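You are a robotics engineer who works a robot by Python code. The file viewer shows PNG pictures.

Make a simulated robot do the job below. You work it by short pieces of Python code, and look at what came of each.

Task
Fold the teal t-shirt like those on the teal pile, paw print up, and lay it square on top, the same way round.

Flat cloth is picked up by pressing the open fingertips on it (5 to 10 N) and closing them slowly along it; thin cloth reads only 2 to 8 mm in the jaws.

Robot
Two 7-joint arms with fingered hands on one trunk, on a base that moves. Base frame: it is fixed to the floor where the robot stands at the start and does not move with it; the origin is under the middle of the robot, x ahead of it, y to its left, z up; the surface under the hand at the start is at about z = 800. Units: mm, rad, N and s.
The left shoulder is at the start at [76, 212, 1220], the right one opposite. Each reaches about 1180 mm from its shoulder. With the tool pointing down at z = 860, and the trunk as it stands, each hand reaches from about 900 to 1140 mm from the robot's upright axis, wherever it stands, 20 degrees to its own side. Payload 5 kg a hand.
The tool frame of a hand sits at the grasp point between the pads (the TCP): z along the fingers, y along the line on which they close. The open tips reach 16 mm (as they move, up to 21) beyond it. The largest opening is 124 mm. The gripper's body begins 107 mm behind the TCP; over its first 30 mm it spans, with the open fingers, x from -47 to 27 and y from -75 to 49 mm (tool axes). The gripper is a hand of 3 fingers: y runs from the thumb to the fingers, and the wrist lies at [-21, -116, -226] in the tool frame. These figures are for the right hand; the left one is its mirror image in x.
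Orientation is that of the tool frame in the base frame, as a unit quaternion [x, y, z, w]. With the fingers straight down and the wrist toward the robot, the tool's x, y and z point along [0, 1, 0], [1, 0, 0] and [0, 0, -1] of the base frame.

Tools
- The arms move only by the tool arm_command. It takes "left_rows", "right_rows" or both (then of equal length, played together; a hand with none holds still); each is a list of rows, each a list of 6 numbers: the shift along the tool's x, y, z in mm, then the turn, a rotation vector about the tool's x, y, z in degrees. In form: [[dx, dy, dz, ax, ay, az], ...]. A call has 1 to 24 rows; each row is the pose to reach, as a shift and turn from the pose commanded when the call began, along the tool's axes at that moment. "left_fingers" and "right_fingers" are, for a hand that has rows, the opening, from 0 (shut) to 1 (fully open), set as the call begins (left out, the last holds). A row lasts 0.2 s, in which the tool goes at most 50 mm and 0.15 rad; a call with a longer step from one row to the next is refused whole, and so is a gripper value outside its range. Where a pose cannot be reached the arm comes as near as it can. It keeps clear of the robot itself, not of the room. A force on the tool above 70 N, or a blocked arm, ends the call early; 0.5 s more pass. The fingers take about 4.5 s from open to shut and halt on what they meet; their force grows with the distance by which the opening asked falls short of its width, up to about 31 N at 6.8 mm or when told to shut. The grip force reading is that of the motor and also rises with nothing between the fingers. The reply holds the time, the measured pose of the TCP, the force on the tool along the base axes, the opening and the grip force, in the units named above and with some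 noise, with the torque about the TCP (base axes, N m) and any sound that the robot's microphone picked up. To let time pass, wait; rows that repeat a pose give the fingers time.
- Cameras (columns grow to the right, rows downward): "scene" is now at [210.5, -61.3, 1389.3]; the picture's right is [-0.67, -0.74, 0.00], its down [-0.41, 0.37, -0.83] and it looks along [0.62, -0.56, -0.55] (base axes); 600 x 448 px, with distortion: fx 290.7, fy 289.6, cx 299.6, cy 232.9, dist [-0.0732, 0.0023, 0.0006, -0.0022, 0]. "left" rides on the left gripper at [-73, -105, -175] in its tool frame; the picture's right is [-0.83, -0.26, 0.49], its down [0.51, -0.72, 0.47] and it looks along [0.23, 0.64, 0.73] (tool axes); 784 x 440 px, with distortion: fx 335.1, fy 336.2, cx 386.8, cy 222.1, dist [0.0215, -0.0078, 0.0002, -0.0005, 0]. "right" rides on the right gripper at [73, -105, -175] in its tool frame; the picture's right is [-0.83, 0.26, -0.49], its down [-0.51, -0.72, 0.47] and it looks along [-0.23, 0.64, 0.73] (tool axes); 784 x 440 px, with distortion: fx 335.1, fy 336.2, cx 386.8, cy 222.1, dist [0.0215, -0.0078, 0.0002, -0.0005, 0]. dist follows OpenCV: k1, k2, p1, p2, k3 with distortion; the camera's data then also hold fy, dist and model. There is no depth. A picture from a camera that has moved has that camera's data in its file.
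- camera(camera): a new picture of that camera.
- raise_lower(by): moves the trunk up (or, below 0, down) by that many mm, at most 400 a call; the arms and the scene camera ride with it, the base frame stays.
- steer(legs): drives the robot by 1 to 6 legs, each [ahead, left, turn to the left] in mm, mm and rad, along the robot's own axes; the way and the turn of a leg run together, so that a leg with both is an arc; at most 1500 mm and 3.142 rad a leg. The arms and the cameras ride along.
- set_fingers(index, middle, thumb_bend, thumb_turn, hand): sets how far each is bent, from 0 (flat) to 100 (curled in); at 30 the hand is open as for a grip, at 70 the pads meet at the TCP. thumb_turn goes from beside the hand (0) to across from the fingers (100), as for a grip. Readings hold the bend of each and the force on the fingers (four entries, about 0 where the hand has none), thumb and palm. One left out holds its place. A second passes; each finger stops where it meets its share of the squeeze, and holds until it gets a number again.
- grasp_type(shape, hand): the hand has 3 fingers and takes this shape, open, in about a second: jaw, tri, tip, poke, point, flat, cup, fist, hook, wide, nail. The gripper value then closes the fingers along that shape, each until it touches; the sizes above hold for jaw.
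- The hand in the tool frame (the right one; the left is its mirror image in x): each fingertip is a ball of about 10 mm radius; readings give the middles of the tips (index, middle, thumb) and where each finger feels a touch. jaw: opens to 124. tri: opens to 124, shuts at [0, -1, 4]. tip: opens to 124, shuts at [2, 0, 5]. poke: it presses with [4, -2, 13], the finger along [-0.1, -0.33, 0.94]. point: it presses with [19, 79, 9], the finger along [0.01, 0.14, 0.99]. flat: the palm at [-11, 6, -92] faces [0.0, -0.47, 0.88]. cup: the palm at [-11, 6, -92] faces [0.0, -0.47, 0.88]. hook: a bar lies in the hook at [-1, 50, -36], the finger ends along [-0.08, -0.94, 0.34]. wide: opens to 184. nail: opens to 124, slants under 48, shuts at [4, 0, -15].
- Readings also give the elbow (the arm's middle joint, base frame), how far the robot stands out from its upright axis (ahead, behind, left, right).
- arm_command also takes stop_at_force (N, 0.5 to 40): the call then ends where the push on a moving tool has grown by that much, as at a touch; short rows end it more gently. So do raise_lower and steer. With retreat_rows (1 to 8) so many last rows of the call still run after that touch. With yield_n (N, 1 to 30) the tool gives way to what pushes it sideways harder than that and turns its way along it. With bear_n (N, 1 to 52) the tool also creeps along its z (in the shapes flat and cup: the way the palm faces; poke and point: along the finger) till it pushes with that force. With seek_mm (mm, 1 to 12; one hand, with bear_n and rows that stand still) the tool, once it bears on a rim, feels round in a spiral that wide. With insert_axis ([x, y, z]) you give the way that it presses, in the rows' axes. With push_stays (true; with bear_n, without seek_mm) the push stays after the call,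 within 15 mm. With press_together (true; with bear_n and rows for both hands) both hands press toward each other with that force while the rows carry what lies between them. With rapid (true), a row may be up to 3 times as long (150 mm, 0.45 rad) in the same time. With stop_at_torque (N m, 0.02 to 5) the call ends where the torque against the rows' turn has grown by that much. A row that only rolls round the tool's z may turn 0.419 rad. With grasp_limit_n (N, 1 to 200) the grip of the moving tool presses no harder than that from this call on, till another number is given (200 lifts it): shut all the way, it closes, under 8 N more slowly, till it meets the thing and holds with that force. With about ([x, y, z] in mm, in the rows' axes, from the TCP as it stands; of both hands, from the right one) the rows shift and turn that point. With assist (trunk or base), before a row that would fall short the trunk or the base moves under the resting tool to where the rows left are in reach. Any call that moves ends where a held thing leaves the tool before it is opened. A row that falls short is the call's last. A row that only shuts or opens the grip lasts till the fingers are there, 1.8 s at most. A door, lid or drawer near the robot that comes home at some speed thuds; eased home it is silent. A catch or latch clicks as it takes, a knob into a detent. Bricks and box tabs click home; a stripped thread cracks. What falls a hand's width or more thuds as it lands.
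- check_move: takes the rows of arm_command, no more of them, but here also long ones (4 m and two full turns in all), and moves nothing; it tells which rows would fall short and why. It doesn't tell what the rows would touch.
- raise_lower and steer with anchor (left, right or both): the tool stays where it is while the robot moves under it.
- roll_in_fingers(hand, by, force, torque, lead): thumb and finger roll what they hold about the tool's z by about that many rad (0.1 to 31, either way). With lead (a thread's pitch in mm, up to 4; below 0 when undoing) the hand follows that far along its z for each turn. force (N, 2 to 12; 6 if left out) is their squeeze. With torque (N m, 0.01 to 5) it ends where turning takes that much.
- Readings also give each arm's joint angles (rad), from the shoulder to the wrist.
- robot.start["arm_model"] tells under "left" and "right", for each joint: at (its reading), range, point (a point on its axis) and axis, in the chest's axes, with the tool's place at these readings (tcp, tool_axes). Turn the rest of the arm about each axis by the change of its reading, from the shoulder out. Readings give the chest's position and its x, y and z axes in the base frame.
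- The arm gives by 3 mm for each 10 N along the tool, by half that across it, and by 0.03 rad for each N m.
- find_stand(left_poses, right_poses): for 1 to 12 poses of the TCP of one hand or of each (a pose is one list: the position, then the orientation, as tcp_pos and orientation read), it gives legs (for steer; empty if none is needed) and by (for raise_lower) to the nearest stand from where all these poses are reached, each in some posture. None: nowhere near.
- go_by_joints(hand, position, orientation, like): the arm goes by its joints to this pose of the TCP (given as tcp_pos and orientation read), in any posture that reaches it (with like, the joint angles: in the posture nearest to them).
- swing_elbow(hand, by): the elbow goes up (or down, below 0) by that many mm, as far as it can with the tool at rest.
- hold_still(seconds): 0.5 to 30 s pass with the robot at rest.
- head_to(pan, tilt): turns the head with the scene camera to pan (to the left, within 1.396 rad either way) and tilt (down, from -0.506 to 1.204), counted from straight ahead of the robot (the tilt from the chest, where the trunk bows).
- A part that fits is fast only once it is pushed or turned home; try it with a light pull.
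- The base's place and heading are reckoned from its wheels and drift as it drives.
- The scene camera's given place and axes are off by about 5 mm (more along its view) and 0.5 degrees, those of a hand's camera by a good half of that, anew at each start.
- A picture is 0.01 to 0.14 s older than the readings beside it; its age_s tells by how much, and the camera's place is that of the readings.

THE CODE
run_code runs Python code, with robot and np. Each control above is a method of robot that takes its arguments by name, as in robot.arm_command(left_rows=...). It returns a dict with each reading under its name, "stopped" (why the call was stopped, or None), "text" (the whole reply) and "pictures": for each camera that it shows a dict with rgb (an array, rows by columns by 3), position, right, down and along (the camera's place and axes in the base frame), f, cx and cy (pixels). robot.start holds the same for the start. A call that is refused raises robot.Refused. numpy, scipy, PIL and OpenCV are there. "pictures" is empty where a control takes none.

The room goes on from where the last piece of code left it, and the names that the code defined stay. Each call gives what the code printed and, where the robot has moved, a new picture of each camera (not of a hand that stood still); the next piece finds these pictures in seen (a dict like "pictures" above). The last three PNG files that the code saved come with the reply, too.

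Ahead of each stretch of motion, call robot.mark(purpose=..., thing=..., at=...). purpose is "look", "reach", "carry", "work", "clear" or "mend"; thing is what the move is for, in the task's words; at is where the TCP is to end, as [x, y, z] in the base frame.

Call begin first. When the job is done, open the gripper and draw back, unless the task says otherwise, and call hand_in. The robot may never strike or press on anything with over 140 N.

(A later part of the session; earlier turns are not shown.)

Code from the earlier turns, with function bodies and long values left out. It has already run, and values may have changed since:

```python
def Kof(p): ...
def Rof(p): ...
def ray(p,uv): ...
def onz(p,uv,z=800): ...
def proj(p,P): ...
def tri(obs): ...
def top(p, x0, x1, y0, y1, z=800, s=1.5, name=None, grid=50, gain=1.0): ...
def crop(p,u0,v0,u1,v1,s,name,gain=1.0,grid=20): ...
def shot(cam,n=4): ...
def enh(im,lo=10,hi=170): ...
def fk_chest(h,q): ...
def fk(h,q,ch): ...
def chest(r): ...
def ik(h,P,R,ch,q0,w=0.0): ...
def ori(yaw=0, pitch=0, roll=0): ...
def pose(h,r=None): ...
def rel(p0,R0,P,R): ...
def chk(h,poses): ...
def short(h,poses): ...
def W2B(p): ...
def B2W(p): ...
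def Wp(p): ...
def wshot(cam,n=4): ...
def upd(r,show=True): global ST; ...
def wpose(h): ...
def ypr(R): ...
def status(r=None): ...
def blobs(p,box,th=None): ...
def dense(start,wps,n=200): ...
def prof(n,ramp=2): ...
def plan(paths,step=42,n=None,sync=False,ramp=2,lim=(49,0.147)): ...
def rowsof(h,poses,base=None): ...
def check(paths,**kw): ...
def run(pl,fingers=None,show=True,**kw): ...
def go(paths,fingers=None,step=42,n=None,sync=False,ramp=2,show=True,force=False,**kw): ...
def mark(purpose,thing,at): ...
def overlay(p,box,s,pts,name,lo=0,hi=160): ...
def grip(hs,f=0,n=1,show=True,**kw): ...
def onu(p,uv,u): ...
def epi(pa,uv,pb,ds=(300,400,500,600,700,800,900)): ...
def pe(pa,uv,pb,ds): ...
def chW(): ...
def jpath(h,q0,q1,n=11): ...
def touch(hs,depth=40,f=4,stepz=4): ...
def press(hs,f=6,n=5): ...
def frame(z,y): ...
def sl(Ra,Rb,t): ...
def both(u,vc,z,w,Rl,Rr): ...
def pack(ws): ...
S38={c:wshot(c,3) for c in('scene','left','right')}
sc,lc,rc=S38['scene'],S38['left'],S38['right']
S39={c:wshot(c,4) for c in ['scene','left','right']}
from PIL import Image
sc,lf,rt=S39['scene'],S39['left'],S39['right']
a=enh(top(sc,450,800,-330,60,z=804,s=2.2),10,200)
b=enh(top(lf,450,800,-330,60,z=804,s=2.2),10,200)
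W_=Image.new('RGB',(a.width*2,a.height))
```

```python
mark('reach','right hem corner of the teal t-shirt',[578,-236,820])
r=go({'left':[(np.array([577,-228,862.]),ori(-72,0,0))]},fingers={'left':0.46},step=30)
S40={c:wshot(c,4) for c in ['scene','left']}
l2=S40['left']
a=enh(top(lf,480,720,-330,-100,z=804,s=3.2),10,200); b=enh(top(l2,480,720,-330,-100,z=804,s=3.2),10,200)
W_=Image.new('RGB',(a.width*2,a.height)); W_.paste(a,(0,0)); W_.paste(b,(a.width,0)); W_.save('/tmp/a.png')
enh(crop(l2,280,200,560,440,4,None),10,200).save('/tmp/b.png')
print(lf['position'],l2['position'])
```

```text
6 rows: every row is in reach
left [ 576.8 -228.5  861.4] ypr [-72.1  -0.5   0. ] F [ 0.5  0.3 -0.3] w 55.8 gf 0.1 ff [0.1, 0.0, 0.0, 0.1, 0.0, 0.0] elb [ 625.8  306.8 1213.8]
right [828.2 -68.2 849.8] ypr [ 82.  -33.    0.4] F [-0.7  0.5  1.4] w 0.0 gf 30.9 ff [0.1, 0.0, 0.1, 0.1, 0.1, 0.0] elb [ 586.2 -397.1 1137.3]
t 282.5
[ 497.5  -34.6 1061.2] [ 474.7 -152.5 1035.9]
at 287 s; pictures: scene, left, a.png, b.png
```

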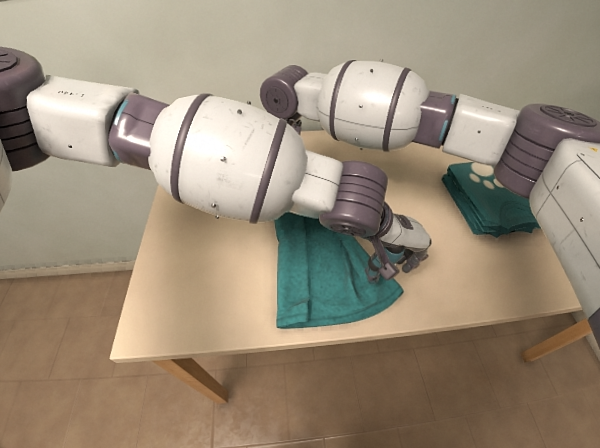

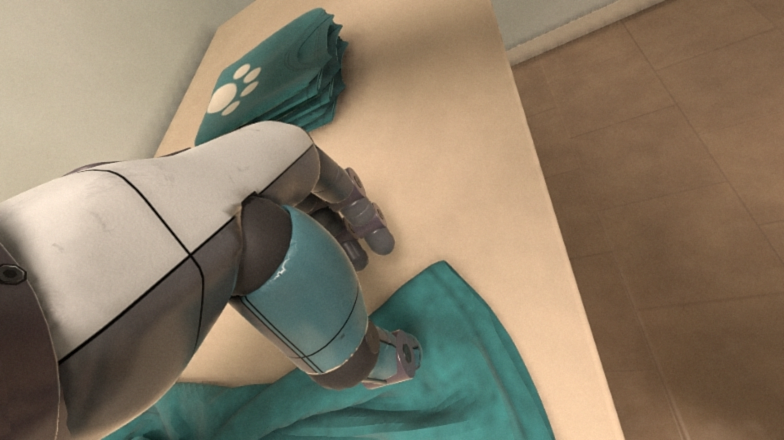

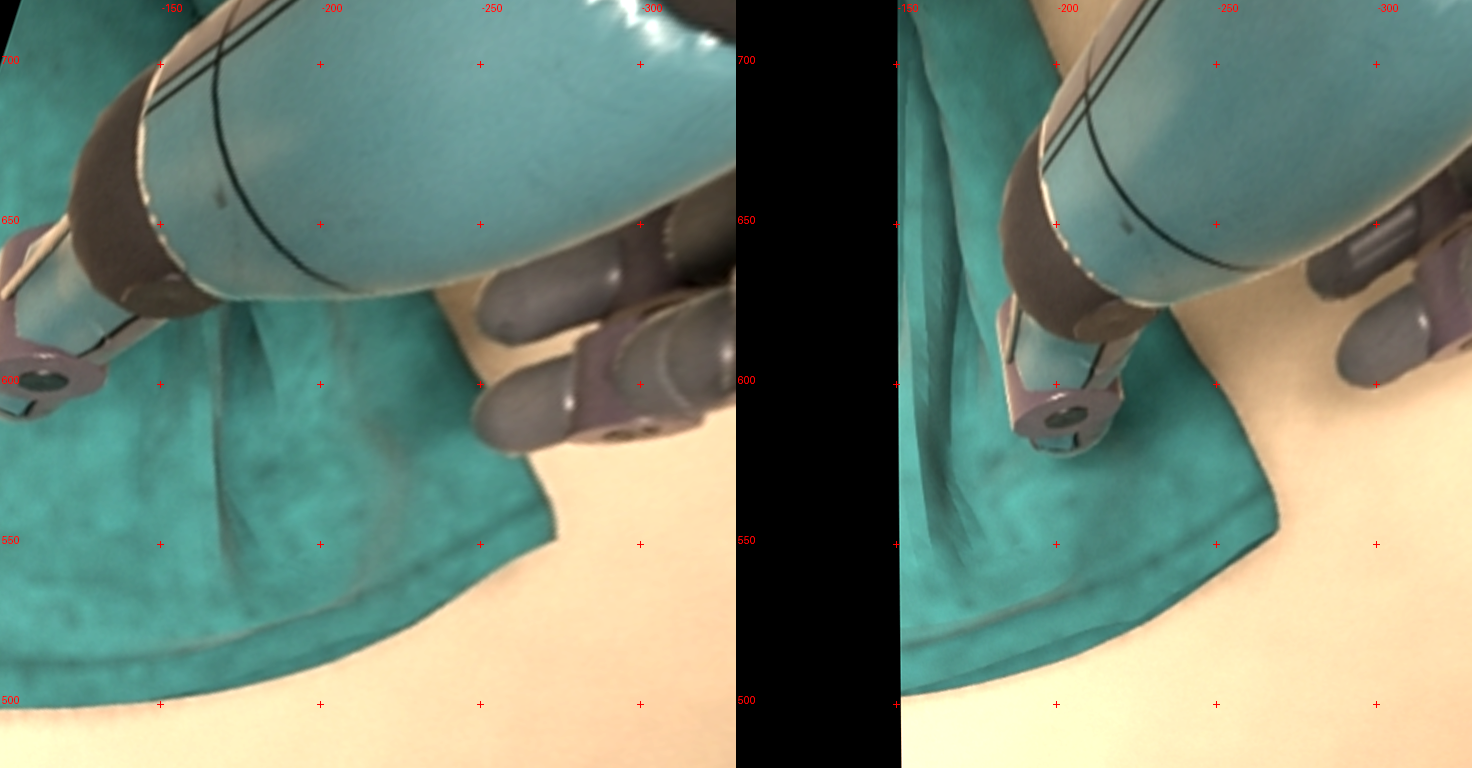

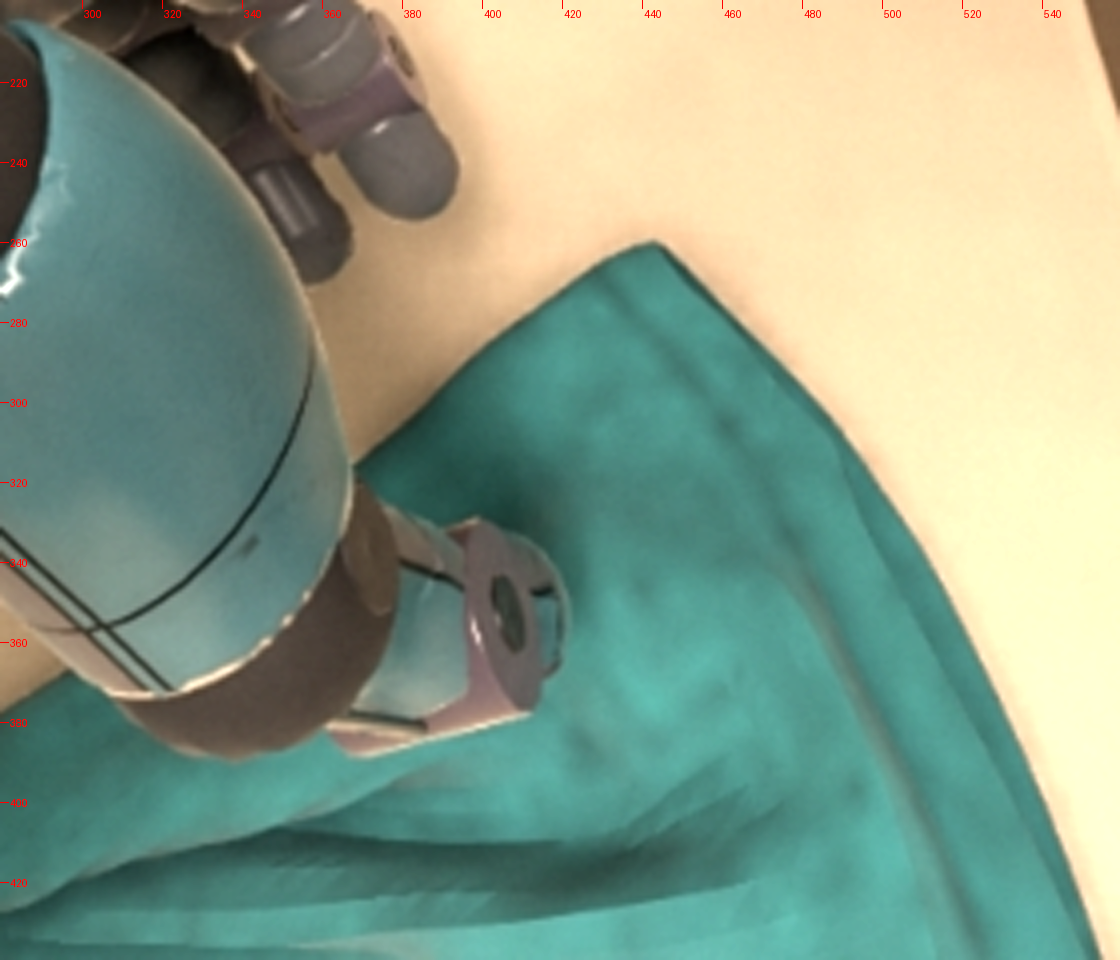

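```python
mark('reach','right hem corner of the teal t-shirt',[561,-228,819])
r=go({'left':[(np.array([562,-228.5,840.]),ori(-68,0,0)),(np.array([561,-228,829.]),ori(-68,0,0))]},fingers={'left':0.39},step=14)
r=touch(['left'],depth=20,f=3,stepz=3)
print(r['stopped'])
l3=wshot('left',3)
enh(crop(l3,280,170,560,420,4,None),10,200).save('/tmp/b.png')
print([l for l in r['text'].split('\n') if 'fingertips' in l])
```

```text
5 rows: every row is in reach
left [ 560.7 -227.8  829.3] ypr [-68.1   0.1  -0.4] F [0.5 0.1 0.1] w 46.8 gf 0.1 ff [0.1, 0.1, 0.0, 0.0, 0.0, 0.1] elb [ 623.8  305.6 1177. ]
right [828.2 -68.3 849.7] ypr [ 82.  -33.    0.4] F [-0.7  0.8  1.2] w 0.0 gf 31.0 ff [0.0, 0.1, 0.0, 0.1, 0.0, 0.0] elb [ 586.2 -397.1 1137.3]
t 289.8
STOPPED: stopped in row 4 (left hand): the force on the tool changed by as much as was asked; the commanded pose now lies on the row's line, as far along as the tool got
left [ 561.  -227.9  822.2] ypr [-68.1  -0.   -0.2] F [0.6 0.4 0.6] w 47.4 gf 0.1 ff [0.0, 0.1, 0.1, 0.1, 0.0, 0.0] elb [ 622.8  305.5 1169.9]
right [828.2 -68.2 849.6] ypr [ 82.  -33.    0.4] F [-0.6  0.6  1.1] w 0.0 gf 31.0 ff [0.0, 0.0, 0.0, 0.0, 0.1, 0.0] elb [ 586.2 -397.1 1137.3]
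t 291.6
stopped in row 4 (left hand): the force on the tool changed by as much as was asked; the commanded pose now lies on the row's line, as far along as the tool got
['left_fingertips: [[-8.6, 34.2, 5.1], [15.6, 32.9, 4.9], [0.5, -34.5, 4.1]]', 'right_fingertips: [[9.2, 1.7, 5.0], [-17.5, 3.1, 4.6], [-0.9, -9.6, 4.7]]']
at 294 s; pictures: scene, left, b.png
```

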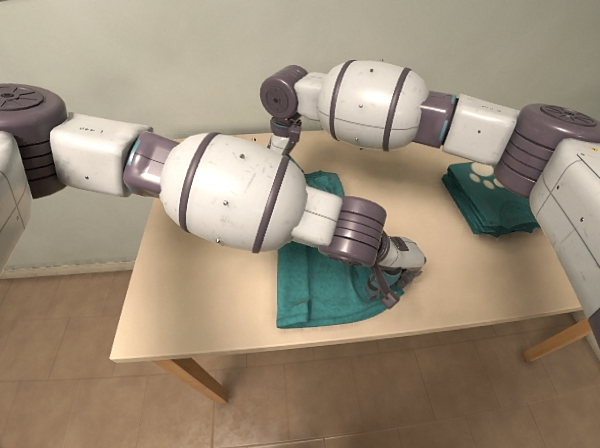

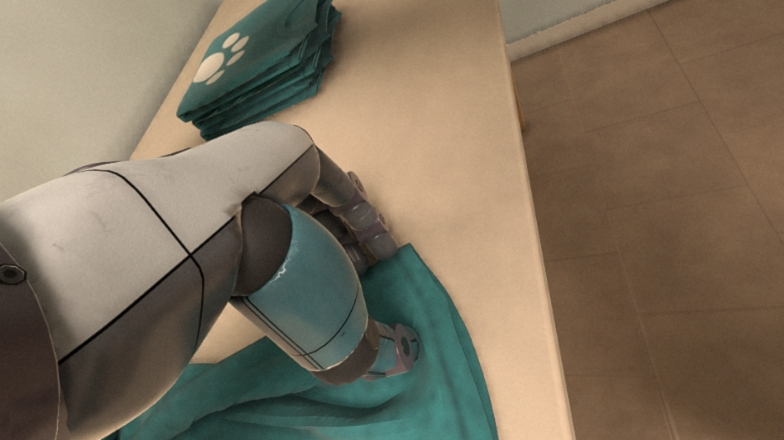

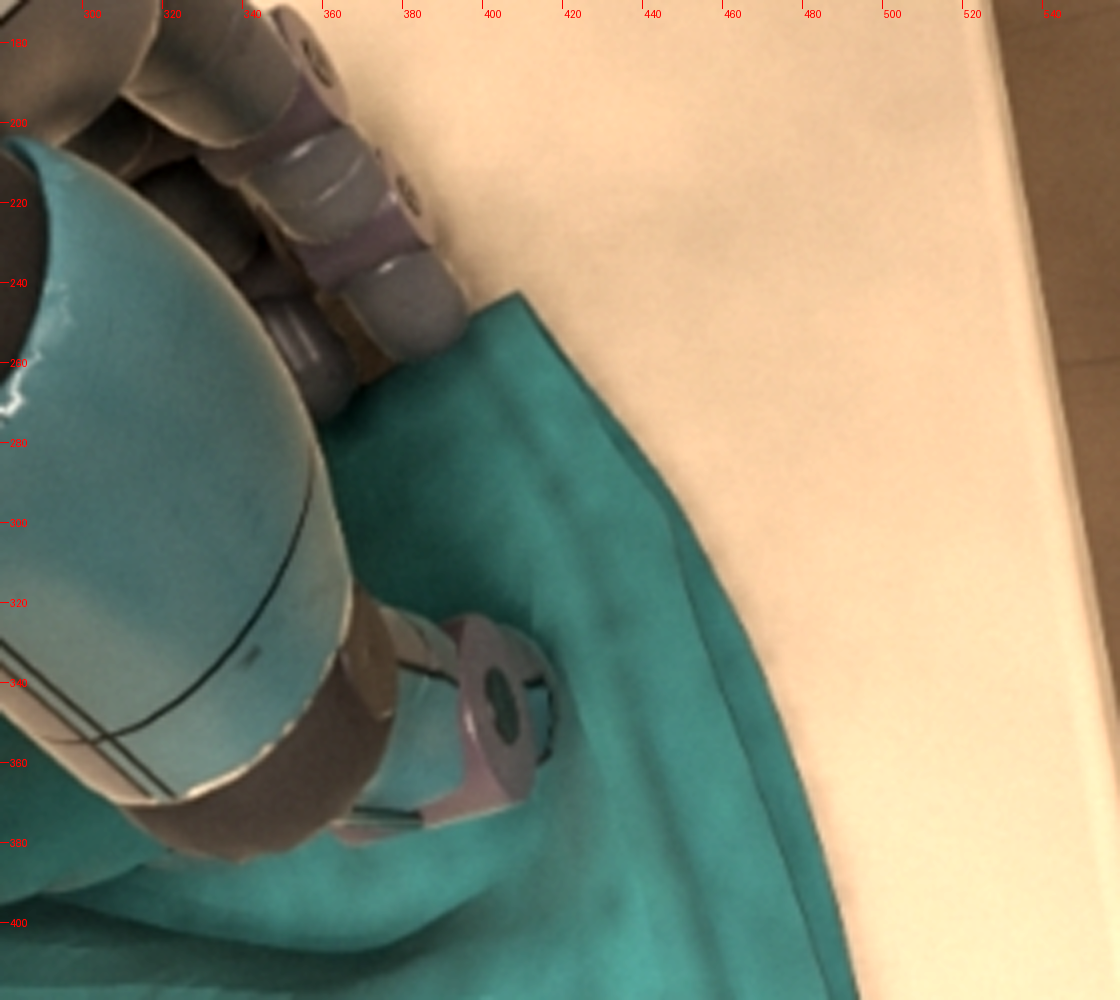

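```python
for z in (802,806,812,818): print(z,onz(l3,(409,242.5),z),onz(l3,(372,263),z),onz(l3,(395,248),z), '| before',onz(l2,(443,259.5),z),onz(lf,(406,200.5),z))
p,R=wpose('left')
for t in ([-8.6,34.2,5.1],[15.6,32.9,4.9],[0.5,-34.5,4.1]):
    P=p+R@np.array(t); print(P.round(1),proj(l3,P[None]).round(1),proj(l3,(P-[0,0,10])[None]).round(1))
print(tri([(l2,(443,259.5)),(lf,(406,200.5))]),tri([(l2,(443,259.5)),(l3,(409,242.5))]))
```

```text
802 [ 554. -271.  802.] [ 584.6 -259.6  802. ] [ 565.5 -268.7  802. ] | before [ 555.5 -271.   802. ] [ 551.9 -275.4  802. ]
806 [ 551.9 -268.7  806. ] [ 582.  -257.5  806. ] [ 563.2 -266.4  806. ] | before [ 554.1 -269.   806. ] [ 551.  -271.7  806. ]
812 [ 548.8 -265.2  812. ] [ 577.9 -254.4  812. ] [ 559.7 -263.   812. ] | before [ 552.1 -265.9  812. ] [ 549.8 -266.1  812. ]
818 [ 545.8 -261.7  818. ] [ 573.9 -251.3  818. ] [ 556.3 -259.6  818. ] | before [ 550.  -262.9  818. ] [ 548.5 -260.6  818. ]
[ 565.8 -262.8  817.1] [[383.9 246.6]] [[390.8 252.4]]
[ 587.8 -252.6  817.2] [[356.3 264.6]] [[363.8 269.8]]
[ 548.6 -195.7  818.1] [[400.6 346.2]] [[408.4 349.7]]
(array([ 550. , -263.9,  815.1]), [0.9497044817403069, 0.9497044817404346]) (array([ 558.3, -275.5,  793.8]), [0.30539936287639063, 0.3053993628763025])
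at 294 s; pictures: none, as the robot has not moved
```

```python
r=press(['left'],6,4)
r=grip(['left'],0,n=10,bear_n=6)
l4=wshot('left',3)
enh(crop(l4,280,170,560,420,4,None),10,200).save('/tmp/b.png')
print([l for l in r['text'].split('\n') if 'fingertips' in l])
```

```text
left [ 561.1 -228.2  821.9] ypr [-68.1   0.1  -0.1] F [0.7 0.3 6.1] w 49.0 gf 0.1 ff [0.0, 0.0, 0.1, 0.0, 0.0, 0.0] elb [ 623.2  304.5 1169.1]
right [827.9 -68.2 849.8] ypr [ 82.  -33.    0.4] F [-0.4  0.6  1.4] w 0.0 gf 30.7 ff [0.0, 0.1, 0.0, 0.0, 0.0, 0.0] elb [ 586.2 -397.1 1137.3]
t 298.1
left [ 560.4 -227.8  821.7] ypr [-68.1  -0.   -0.2] F [0.6 0.8 6.6] w 0.0 gf 30.9 ff [0.1, 0.0, 0.0, 0.0, 0.0, 0.0] elb [ 623.2  304.5 1169.1]
right [828. -68. 850.] ypr [ 81.9 -33.    0.3] F [-0.9  0.5  1.1] w 0.0 gf 31.1 ff [0.0, 0.0, 0.1, 0.1, 0.0, 0.1] elb [ 586.2 -397.1 1137.3]
t 302.9
['left_fingertips: [[-9.7, 2.8, 4.7], [15.7, 2.1, 3.0], [0.4, -15.3, 4.2]]', 'right_fingertips: [[8.8, 2.9, 5.6], [-17.5, 3.1, 4.6], [-0.9, -9.6, 4.7]]']
at 305 s; pictures: scene, left, b.png
```

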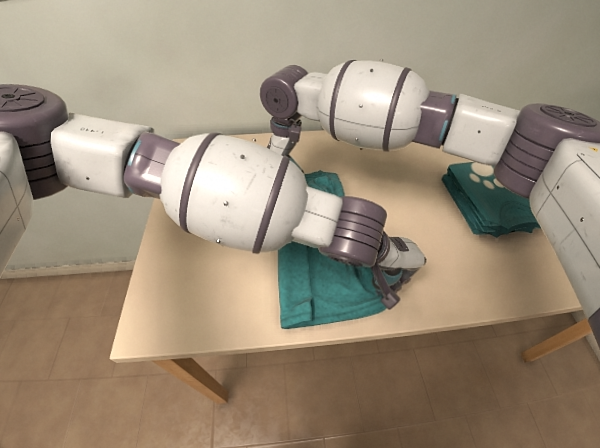

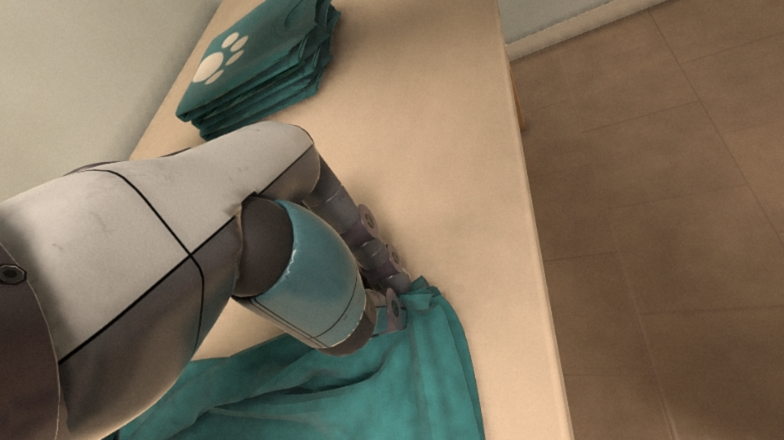

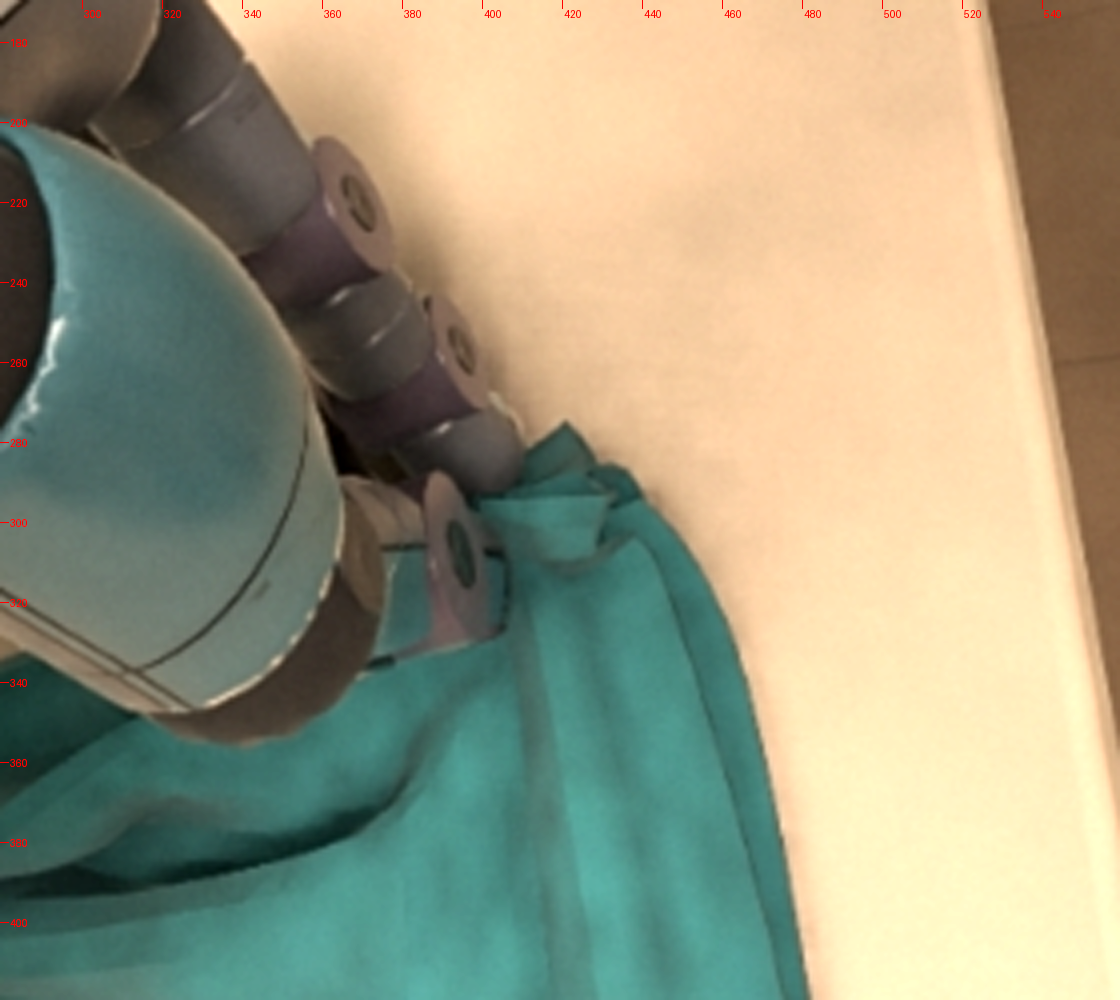

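```python
mark('work','right side of the teal t-shirt (fold in)',[524,-205,856])
r=go({'left':[(np.array([552,-226,840.]),ori(-73,0,0)),(np.array([524,-205,856.]),ori(-88,6,0))]},step=16)
S41={c:wshot(c,4) for c in ['scene','left','right']}
a=enh(top(S41['scene'],450,800,-330,60,z=804,s=2.2),10,200); b=enh(top(S41['left'],450,800,-330,60,z=804,s=2.2),10,200)
W_=Image.new('RGB',(a.width*2,a.height)); W_.paste(a,(0,0)); W_.paste(b,(a.width,0)); W_.save('/tmp/a.png')
enh(crop(S41['left'],200,200,560,440,4,None),10,200).save('/tmp/b.png')
enh(top(S41['right'],600,1000,-300,60,z=806,s=2.2),5,150).save('/tmp/c.png')
```

```text
10 rows: every row is in reach
left [ 524.2 -204.6  854. ] ypr [-87.7   6.    0.1] F [0.8 0.3 0.1] w 0.0 gf 31.3 ff [0.0, 0.1, 0.0, 0.0, 0.0, 0.1] elb [ 616.4  345.1 1214.1]
right [828.3 -68.4 849.7] ypr [ 82.  -33.    0.4] F [-0.7  0.   0.9] w 0.0 gf 31.1 ff [0.0, 0.0, 0.0, 0.1, 0.1, 0.0] elb [ 586.2 -397.1 1137.3]
t 308.4
at 315 s; pictures: scene, left, a.png, b.png, c.png
```

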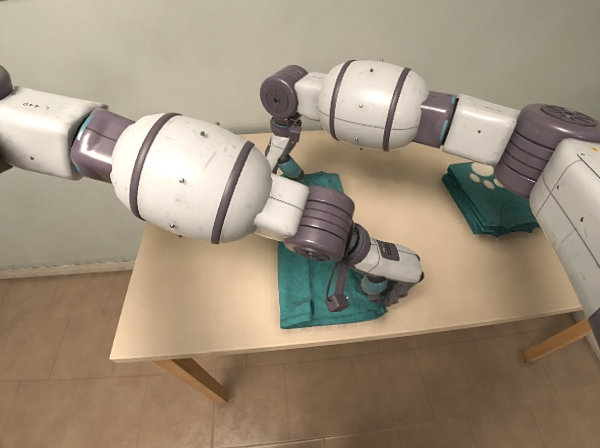

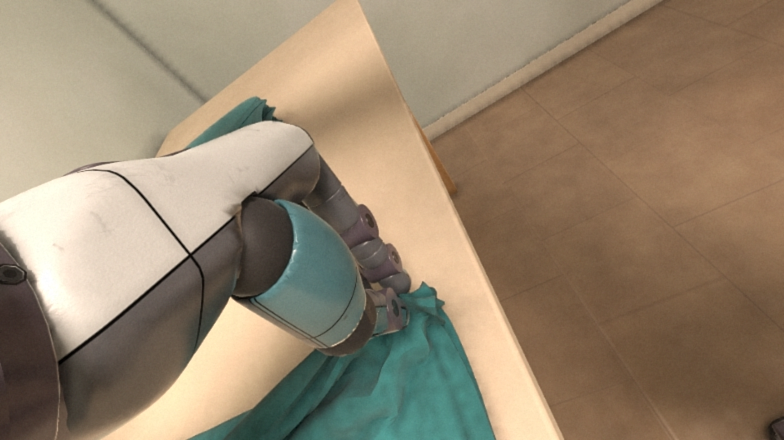

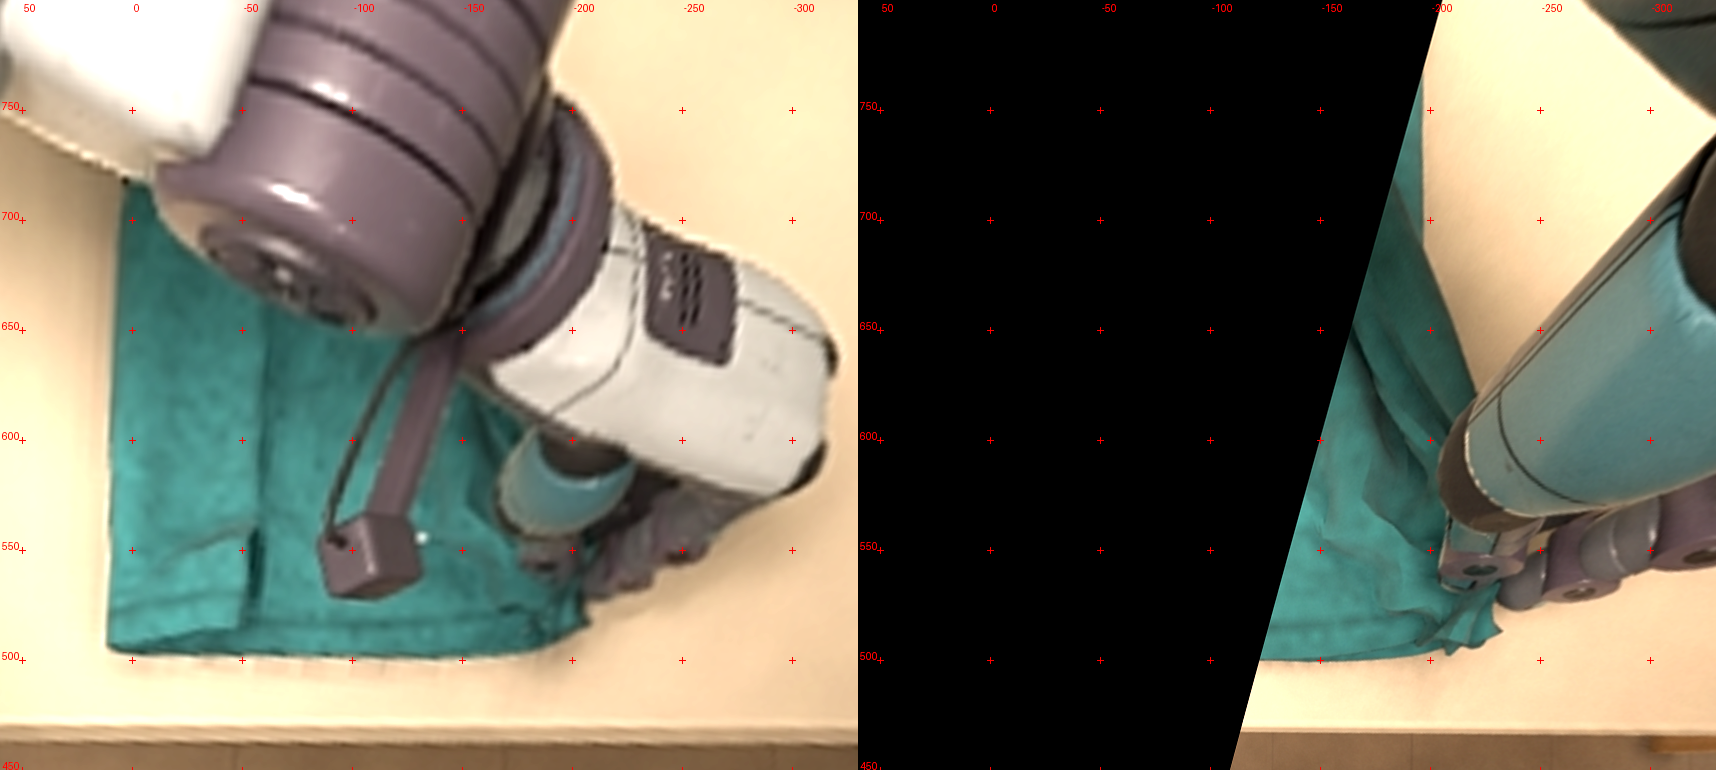

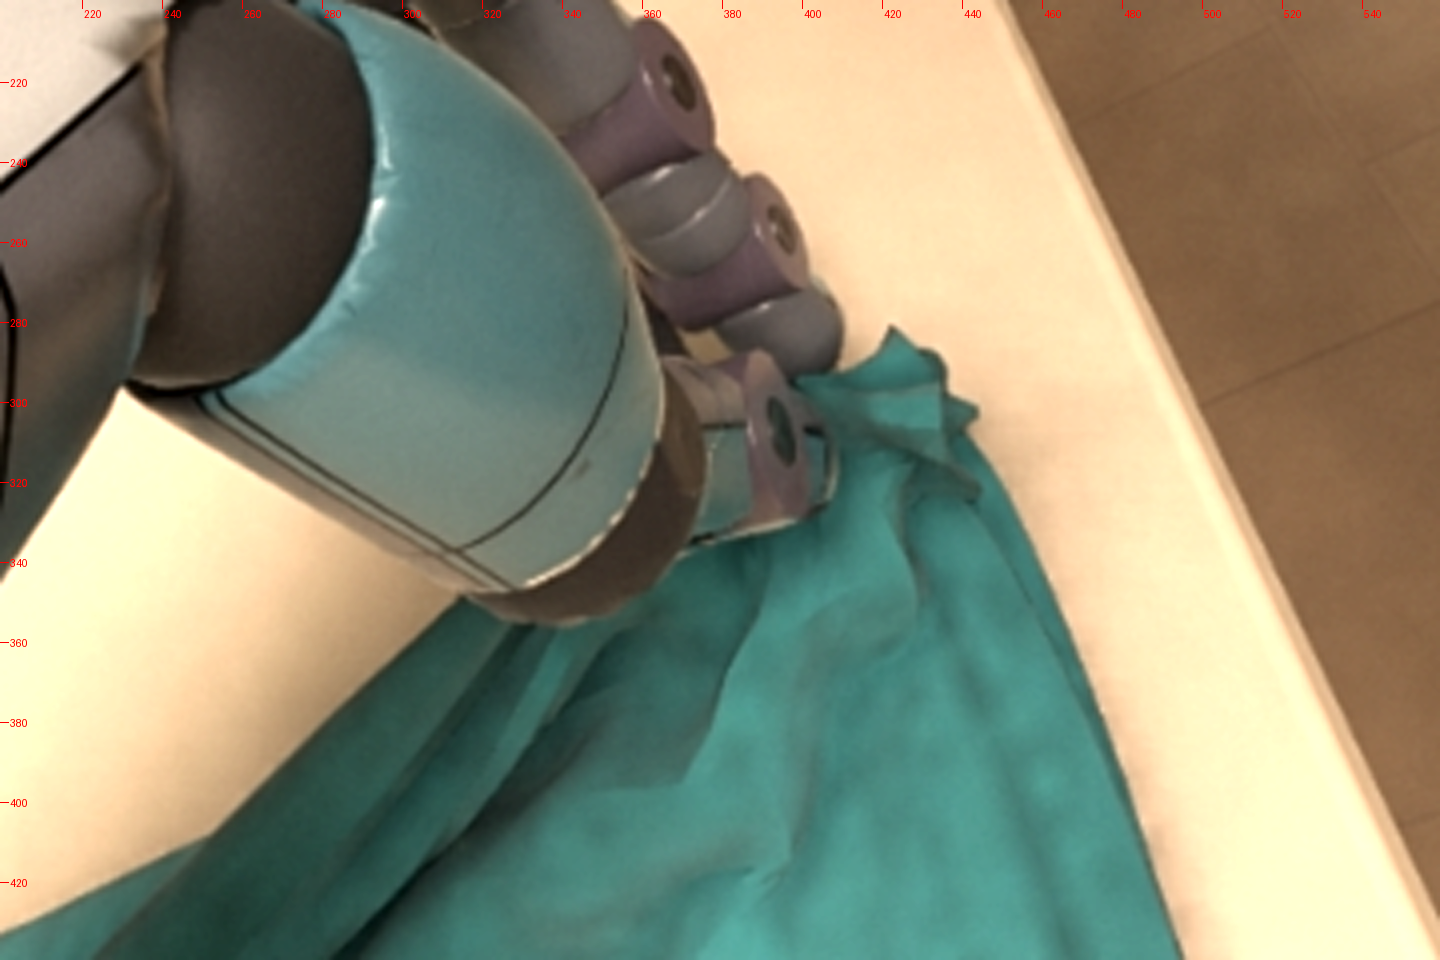

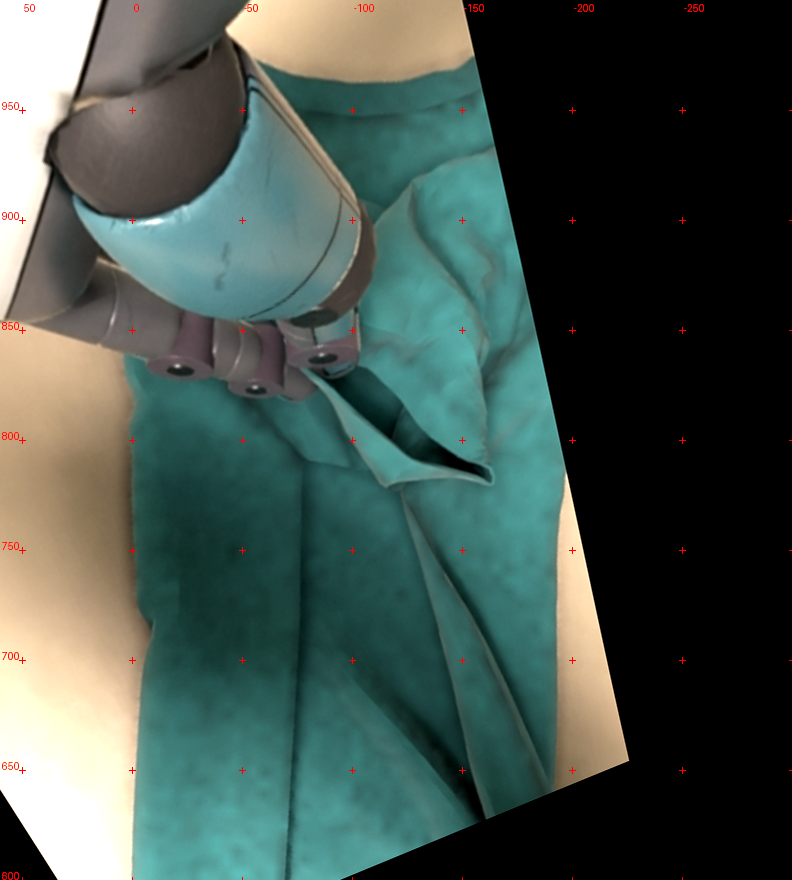

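```python
mark('work','right side of the teal t-shirt (fold in)',[522,-148,836])
r=go({'left':[(np.array([522,-178,856.]),ori(-90,13,0)),(np.array([522,-148,837.]),ori(-90,22,0))]},step=16)
S42={c:wshot(c,4) for c in ['scene','left','right']}
a=enh(top(S42['scene'],450,800,-330,60,z=804,s=2.2),10,200); b=enh(top(S42['left'],450,800,-330,60,z=804,s=2.2),10,200)
W_=Image.new('RGB',(a.width*2,a.height)); W_.paste(a,(0,0)); W_.paste(b,(a.width,0)); W_.save('/tmp/a.png')
enh(crop(S42['left'],200,200,560,440,4,None),10,200).save('/tmp/b.png')
enh(top(S42['right'],600,1000,-300,60,z=806,s=2.2),5,150).save('/tmp/c.png')
```

```text
8 rows: every row is in reach
left [ 521.6 -148.3  836.4] ypr [-89.9  22.3  -0.1] F [0.8 0.4 0. ] w 0.0 gf 31.4 ff [0.0, 0.0, 0.0, 0.0, 0.0, 0.0] elb [ 557.7  463.  1145.2]
right [828.2 -68.2 849.7] ypr [ 81.9 -33.    0.3] F [-1.1  0.1  1.1] w 0.0 gf 31.5 ff [0.0, 0.1, 0.0, 0.0, 0.1, 0.0] elb [ 586.3 -398.3 1136.9]
t 318.7
at 325 s; pictures: scene, left, a.png, b.png, c.png
```

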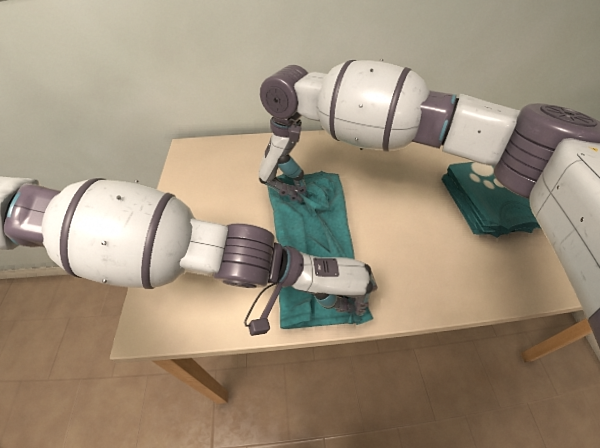

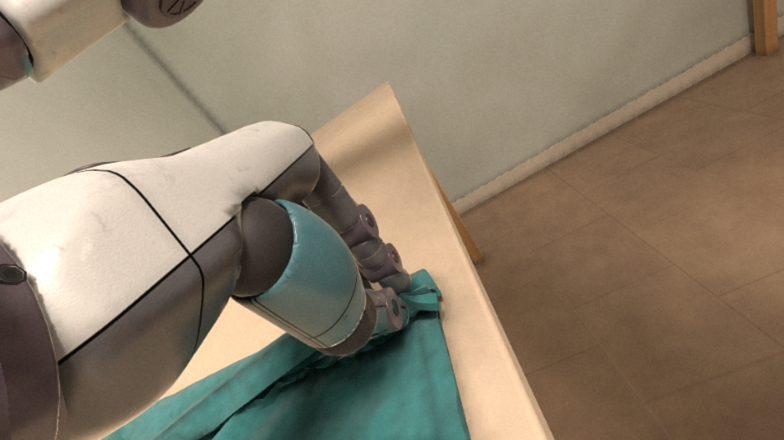

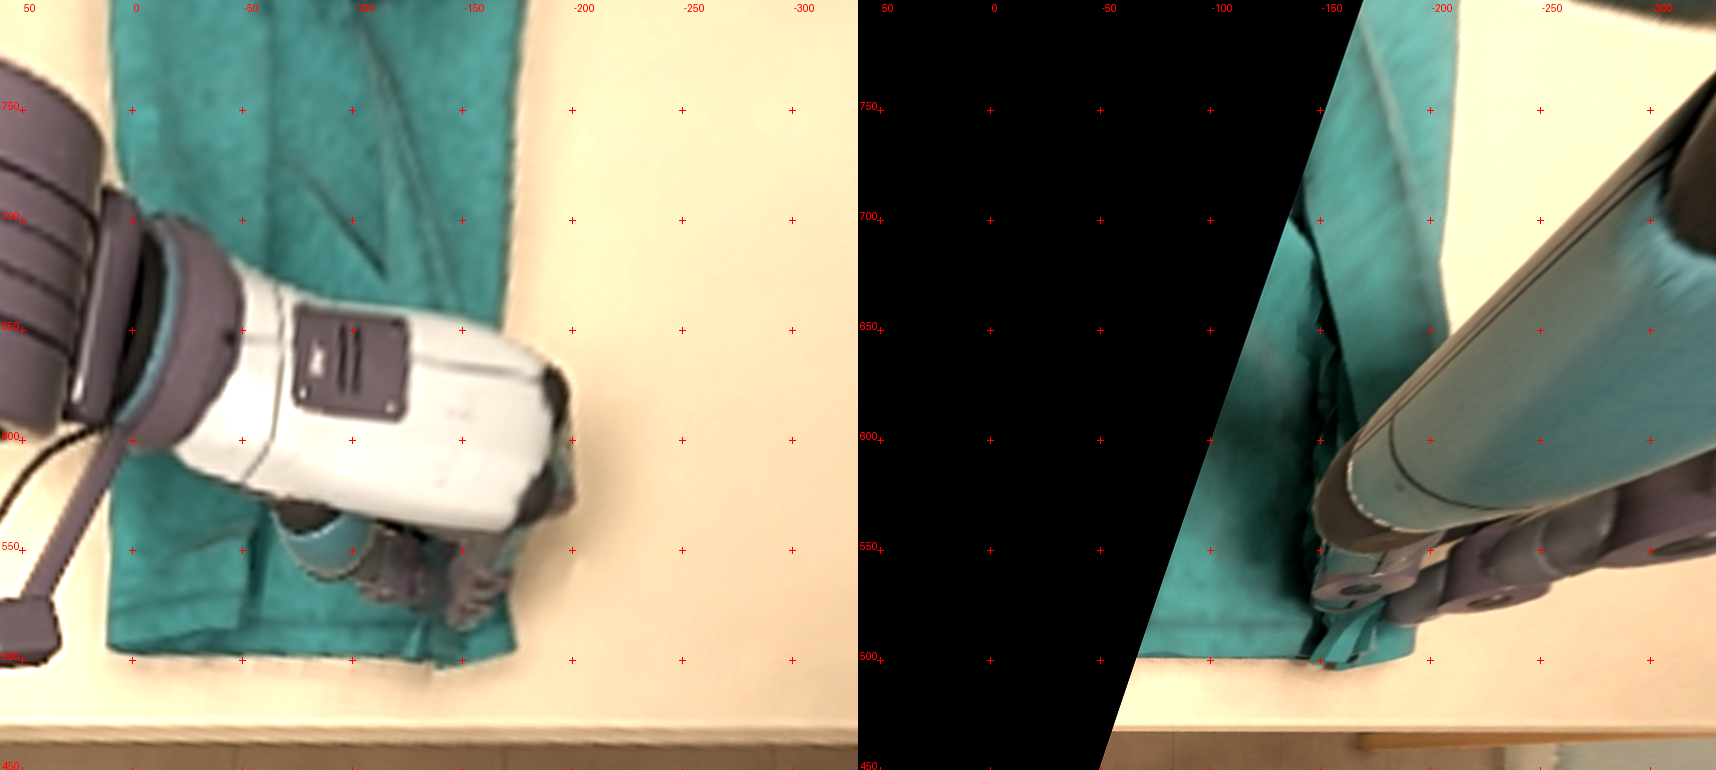

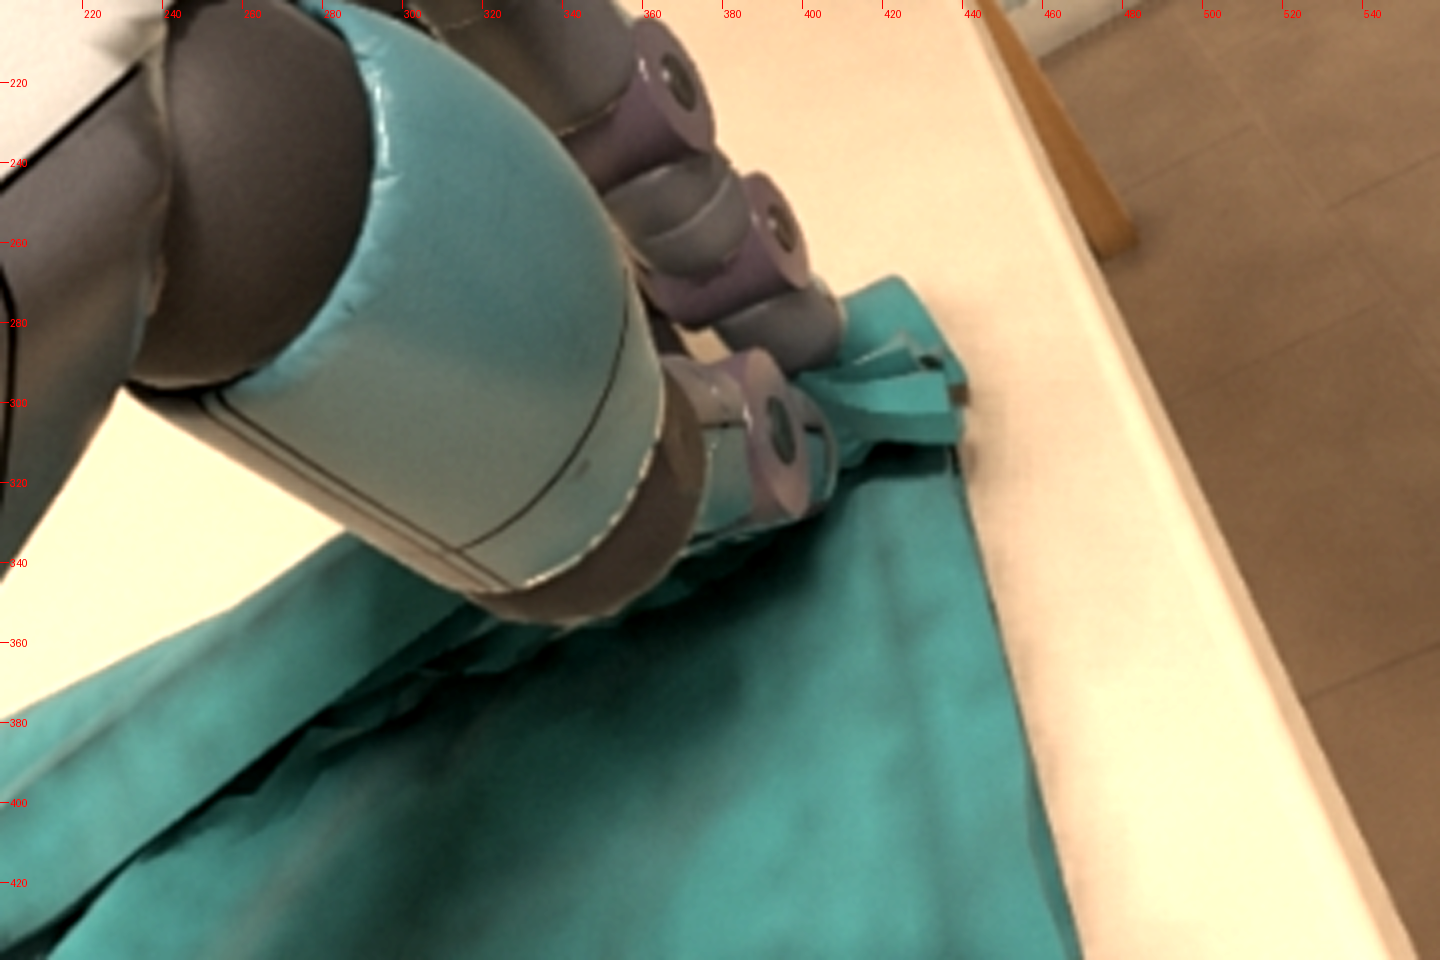

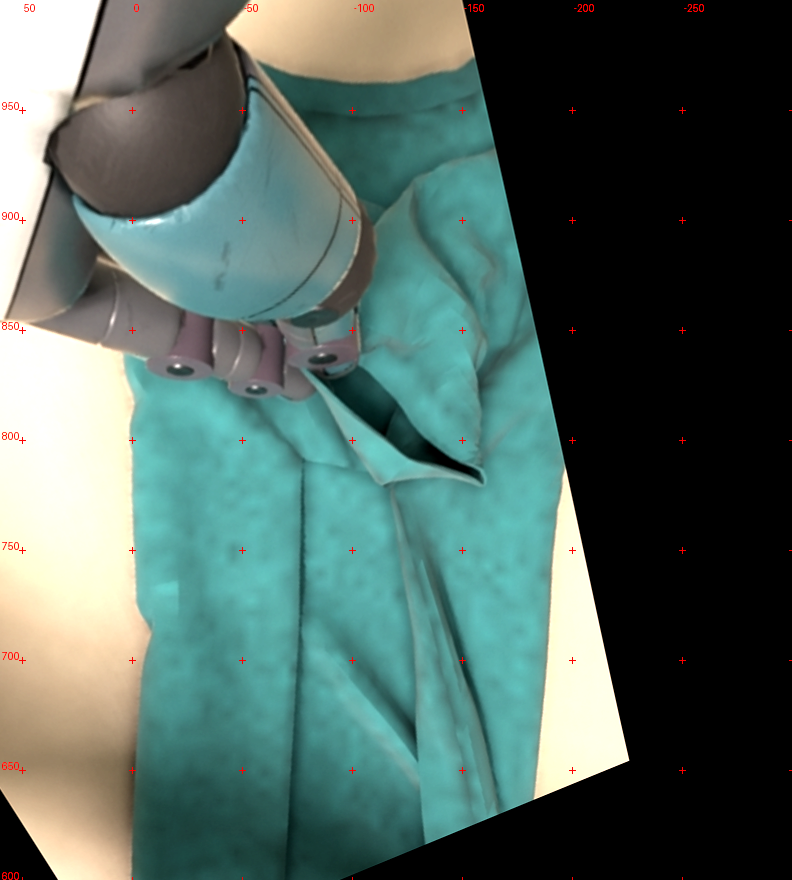

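```python
sc=wshot('scene',8)
enh(crop(sc,250,150,390,290,7,None),5,150).save('/tmp/a.png')
enh(top(sc,450,1020,-280,80,z=806,s=1.8),5,160).save('/tmp/b.png')
enh(crop(S42['right'],240,240,560,440,4,None),5,150).save('/tmp/c.png')
```

```text
at 332 s; pictures: a.png, b.png, c.png
```

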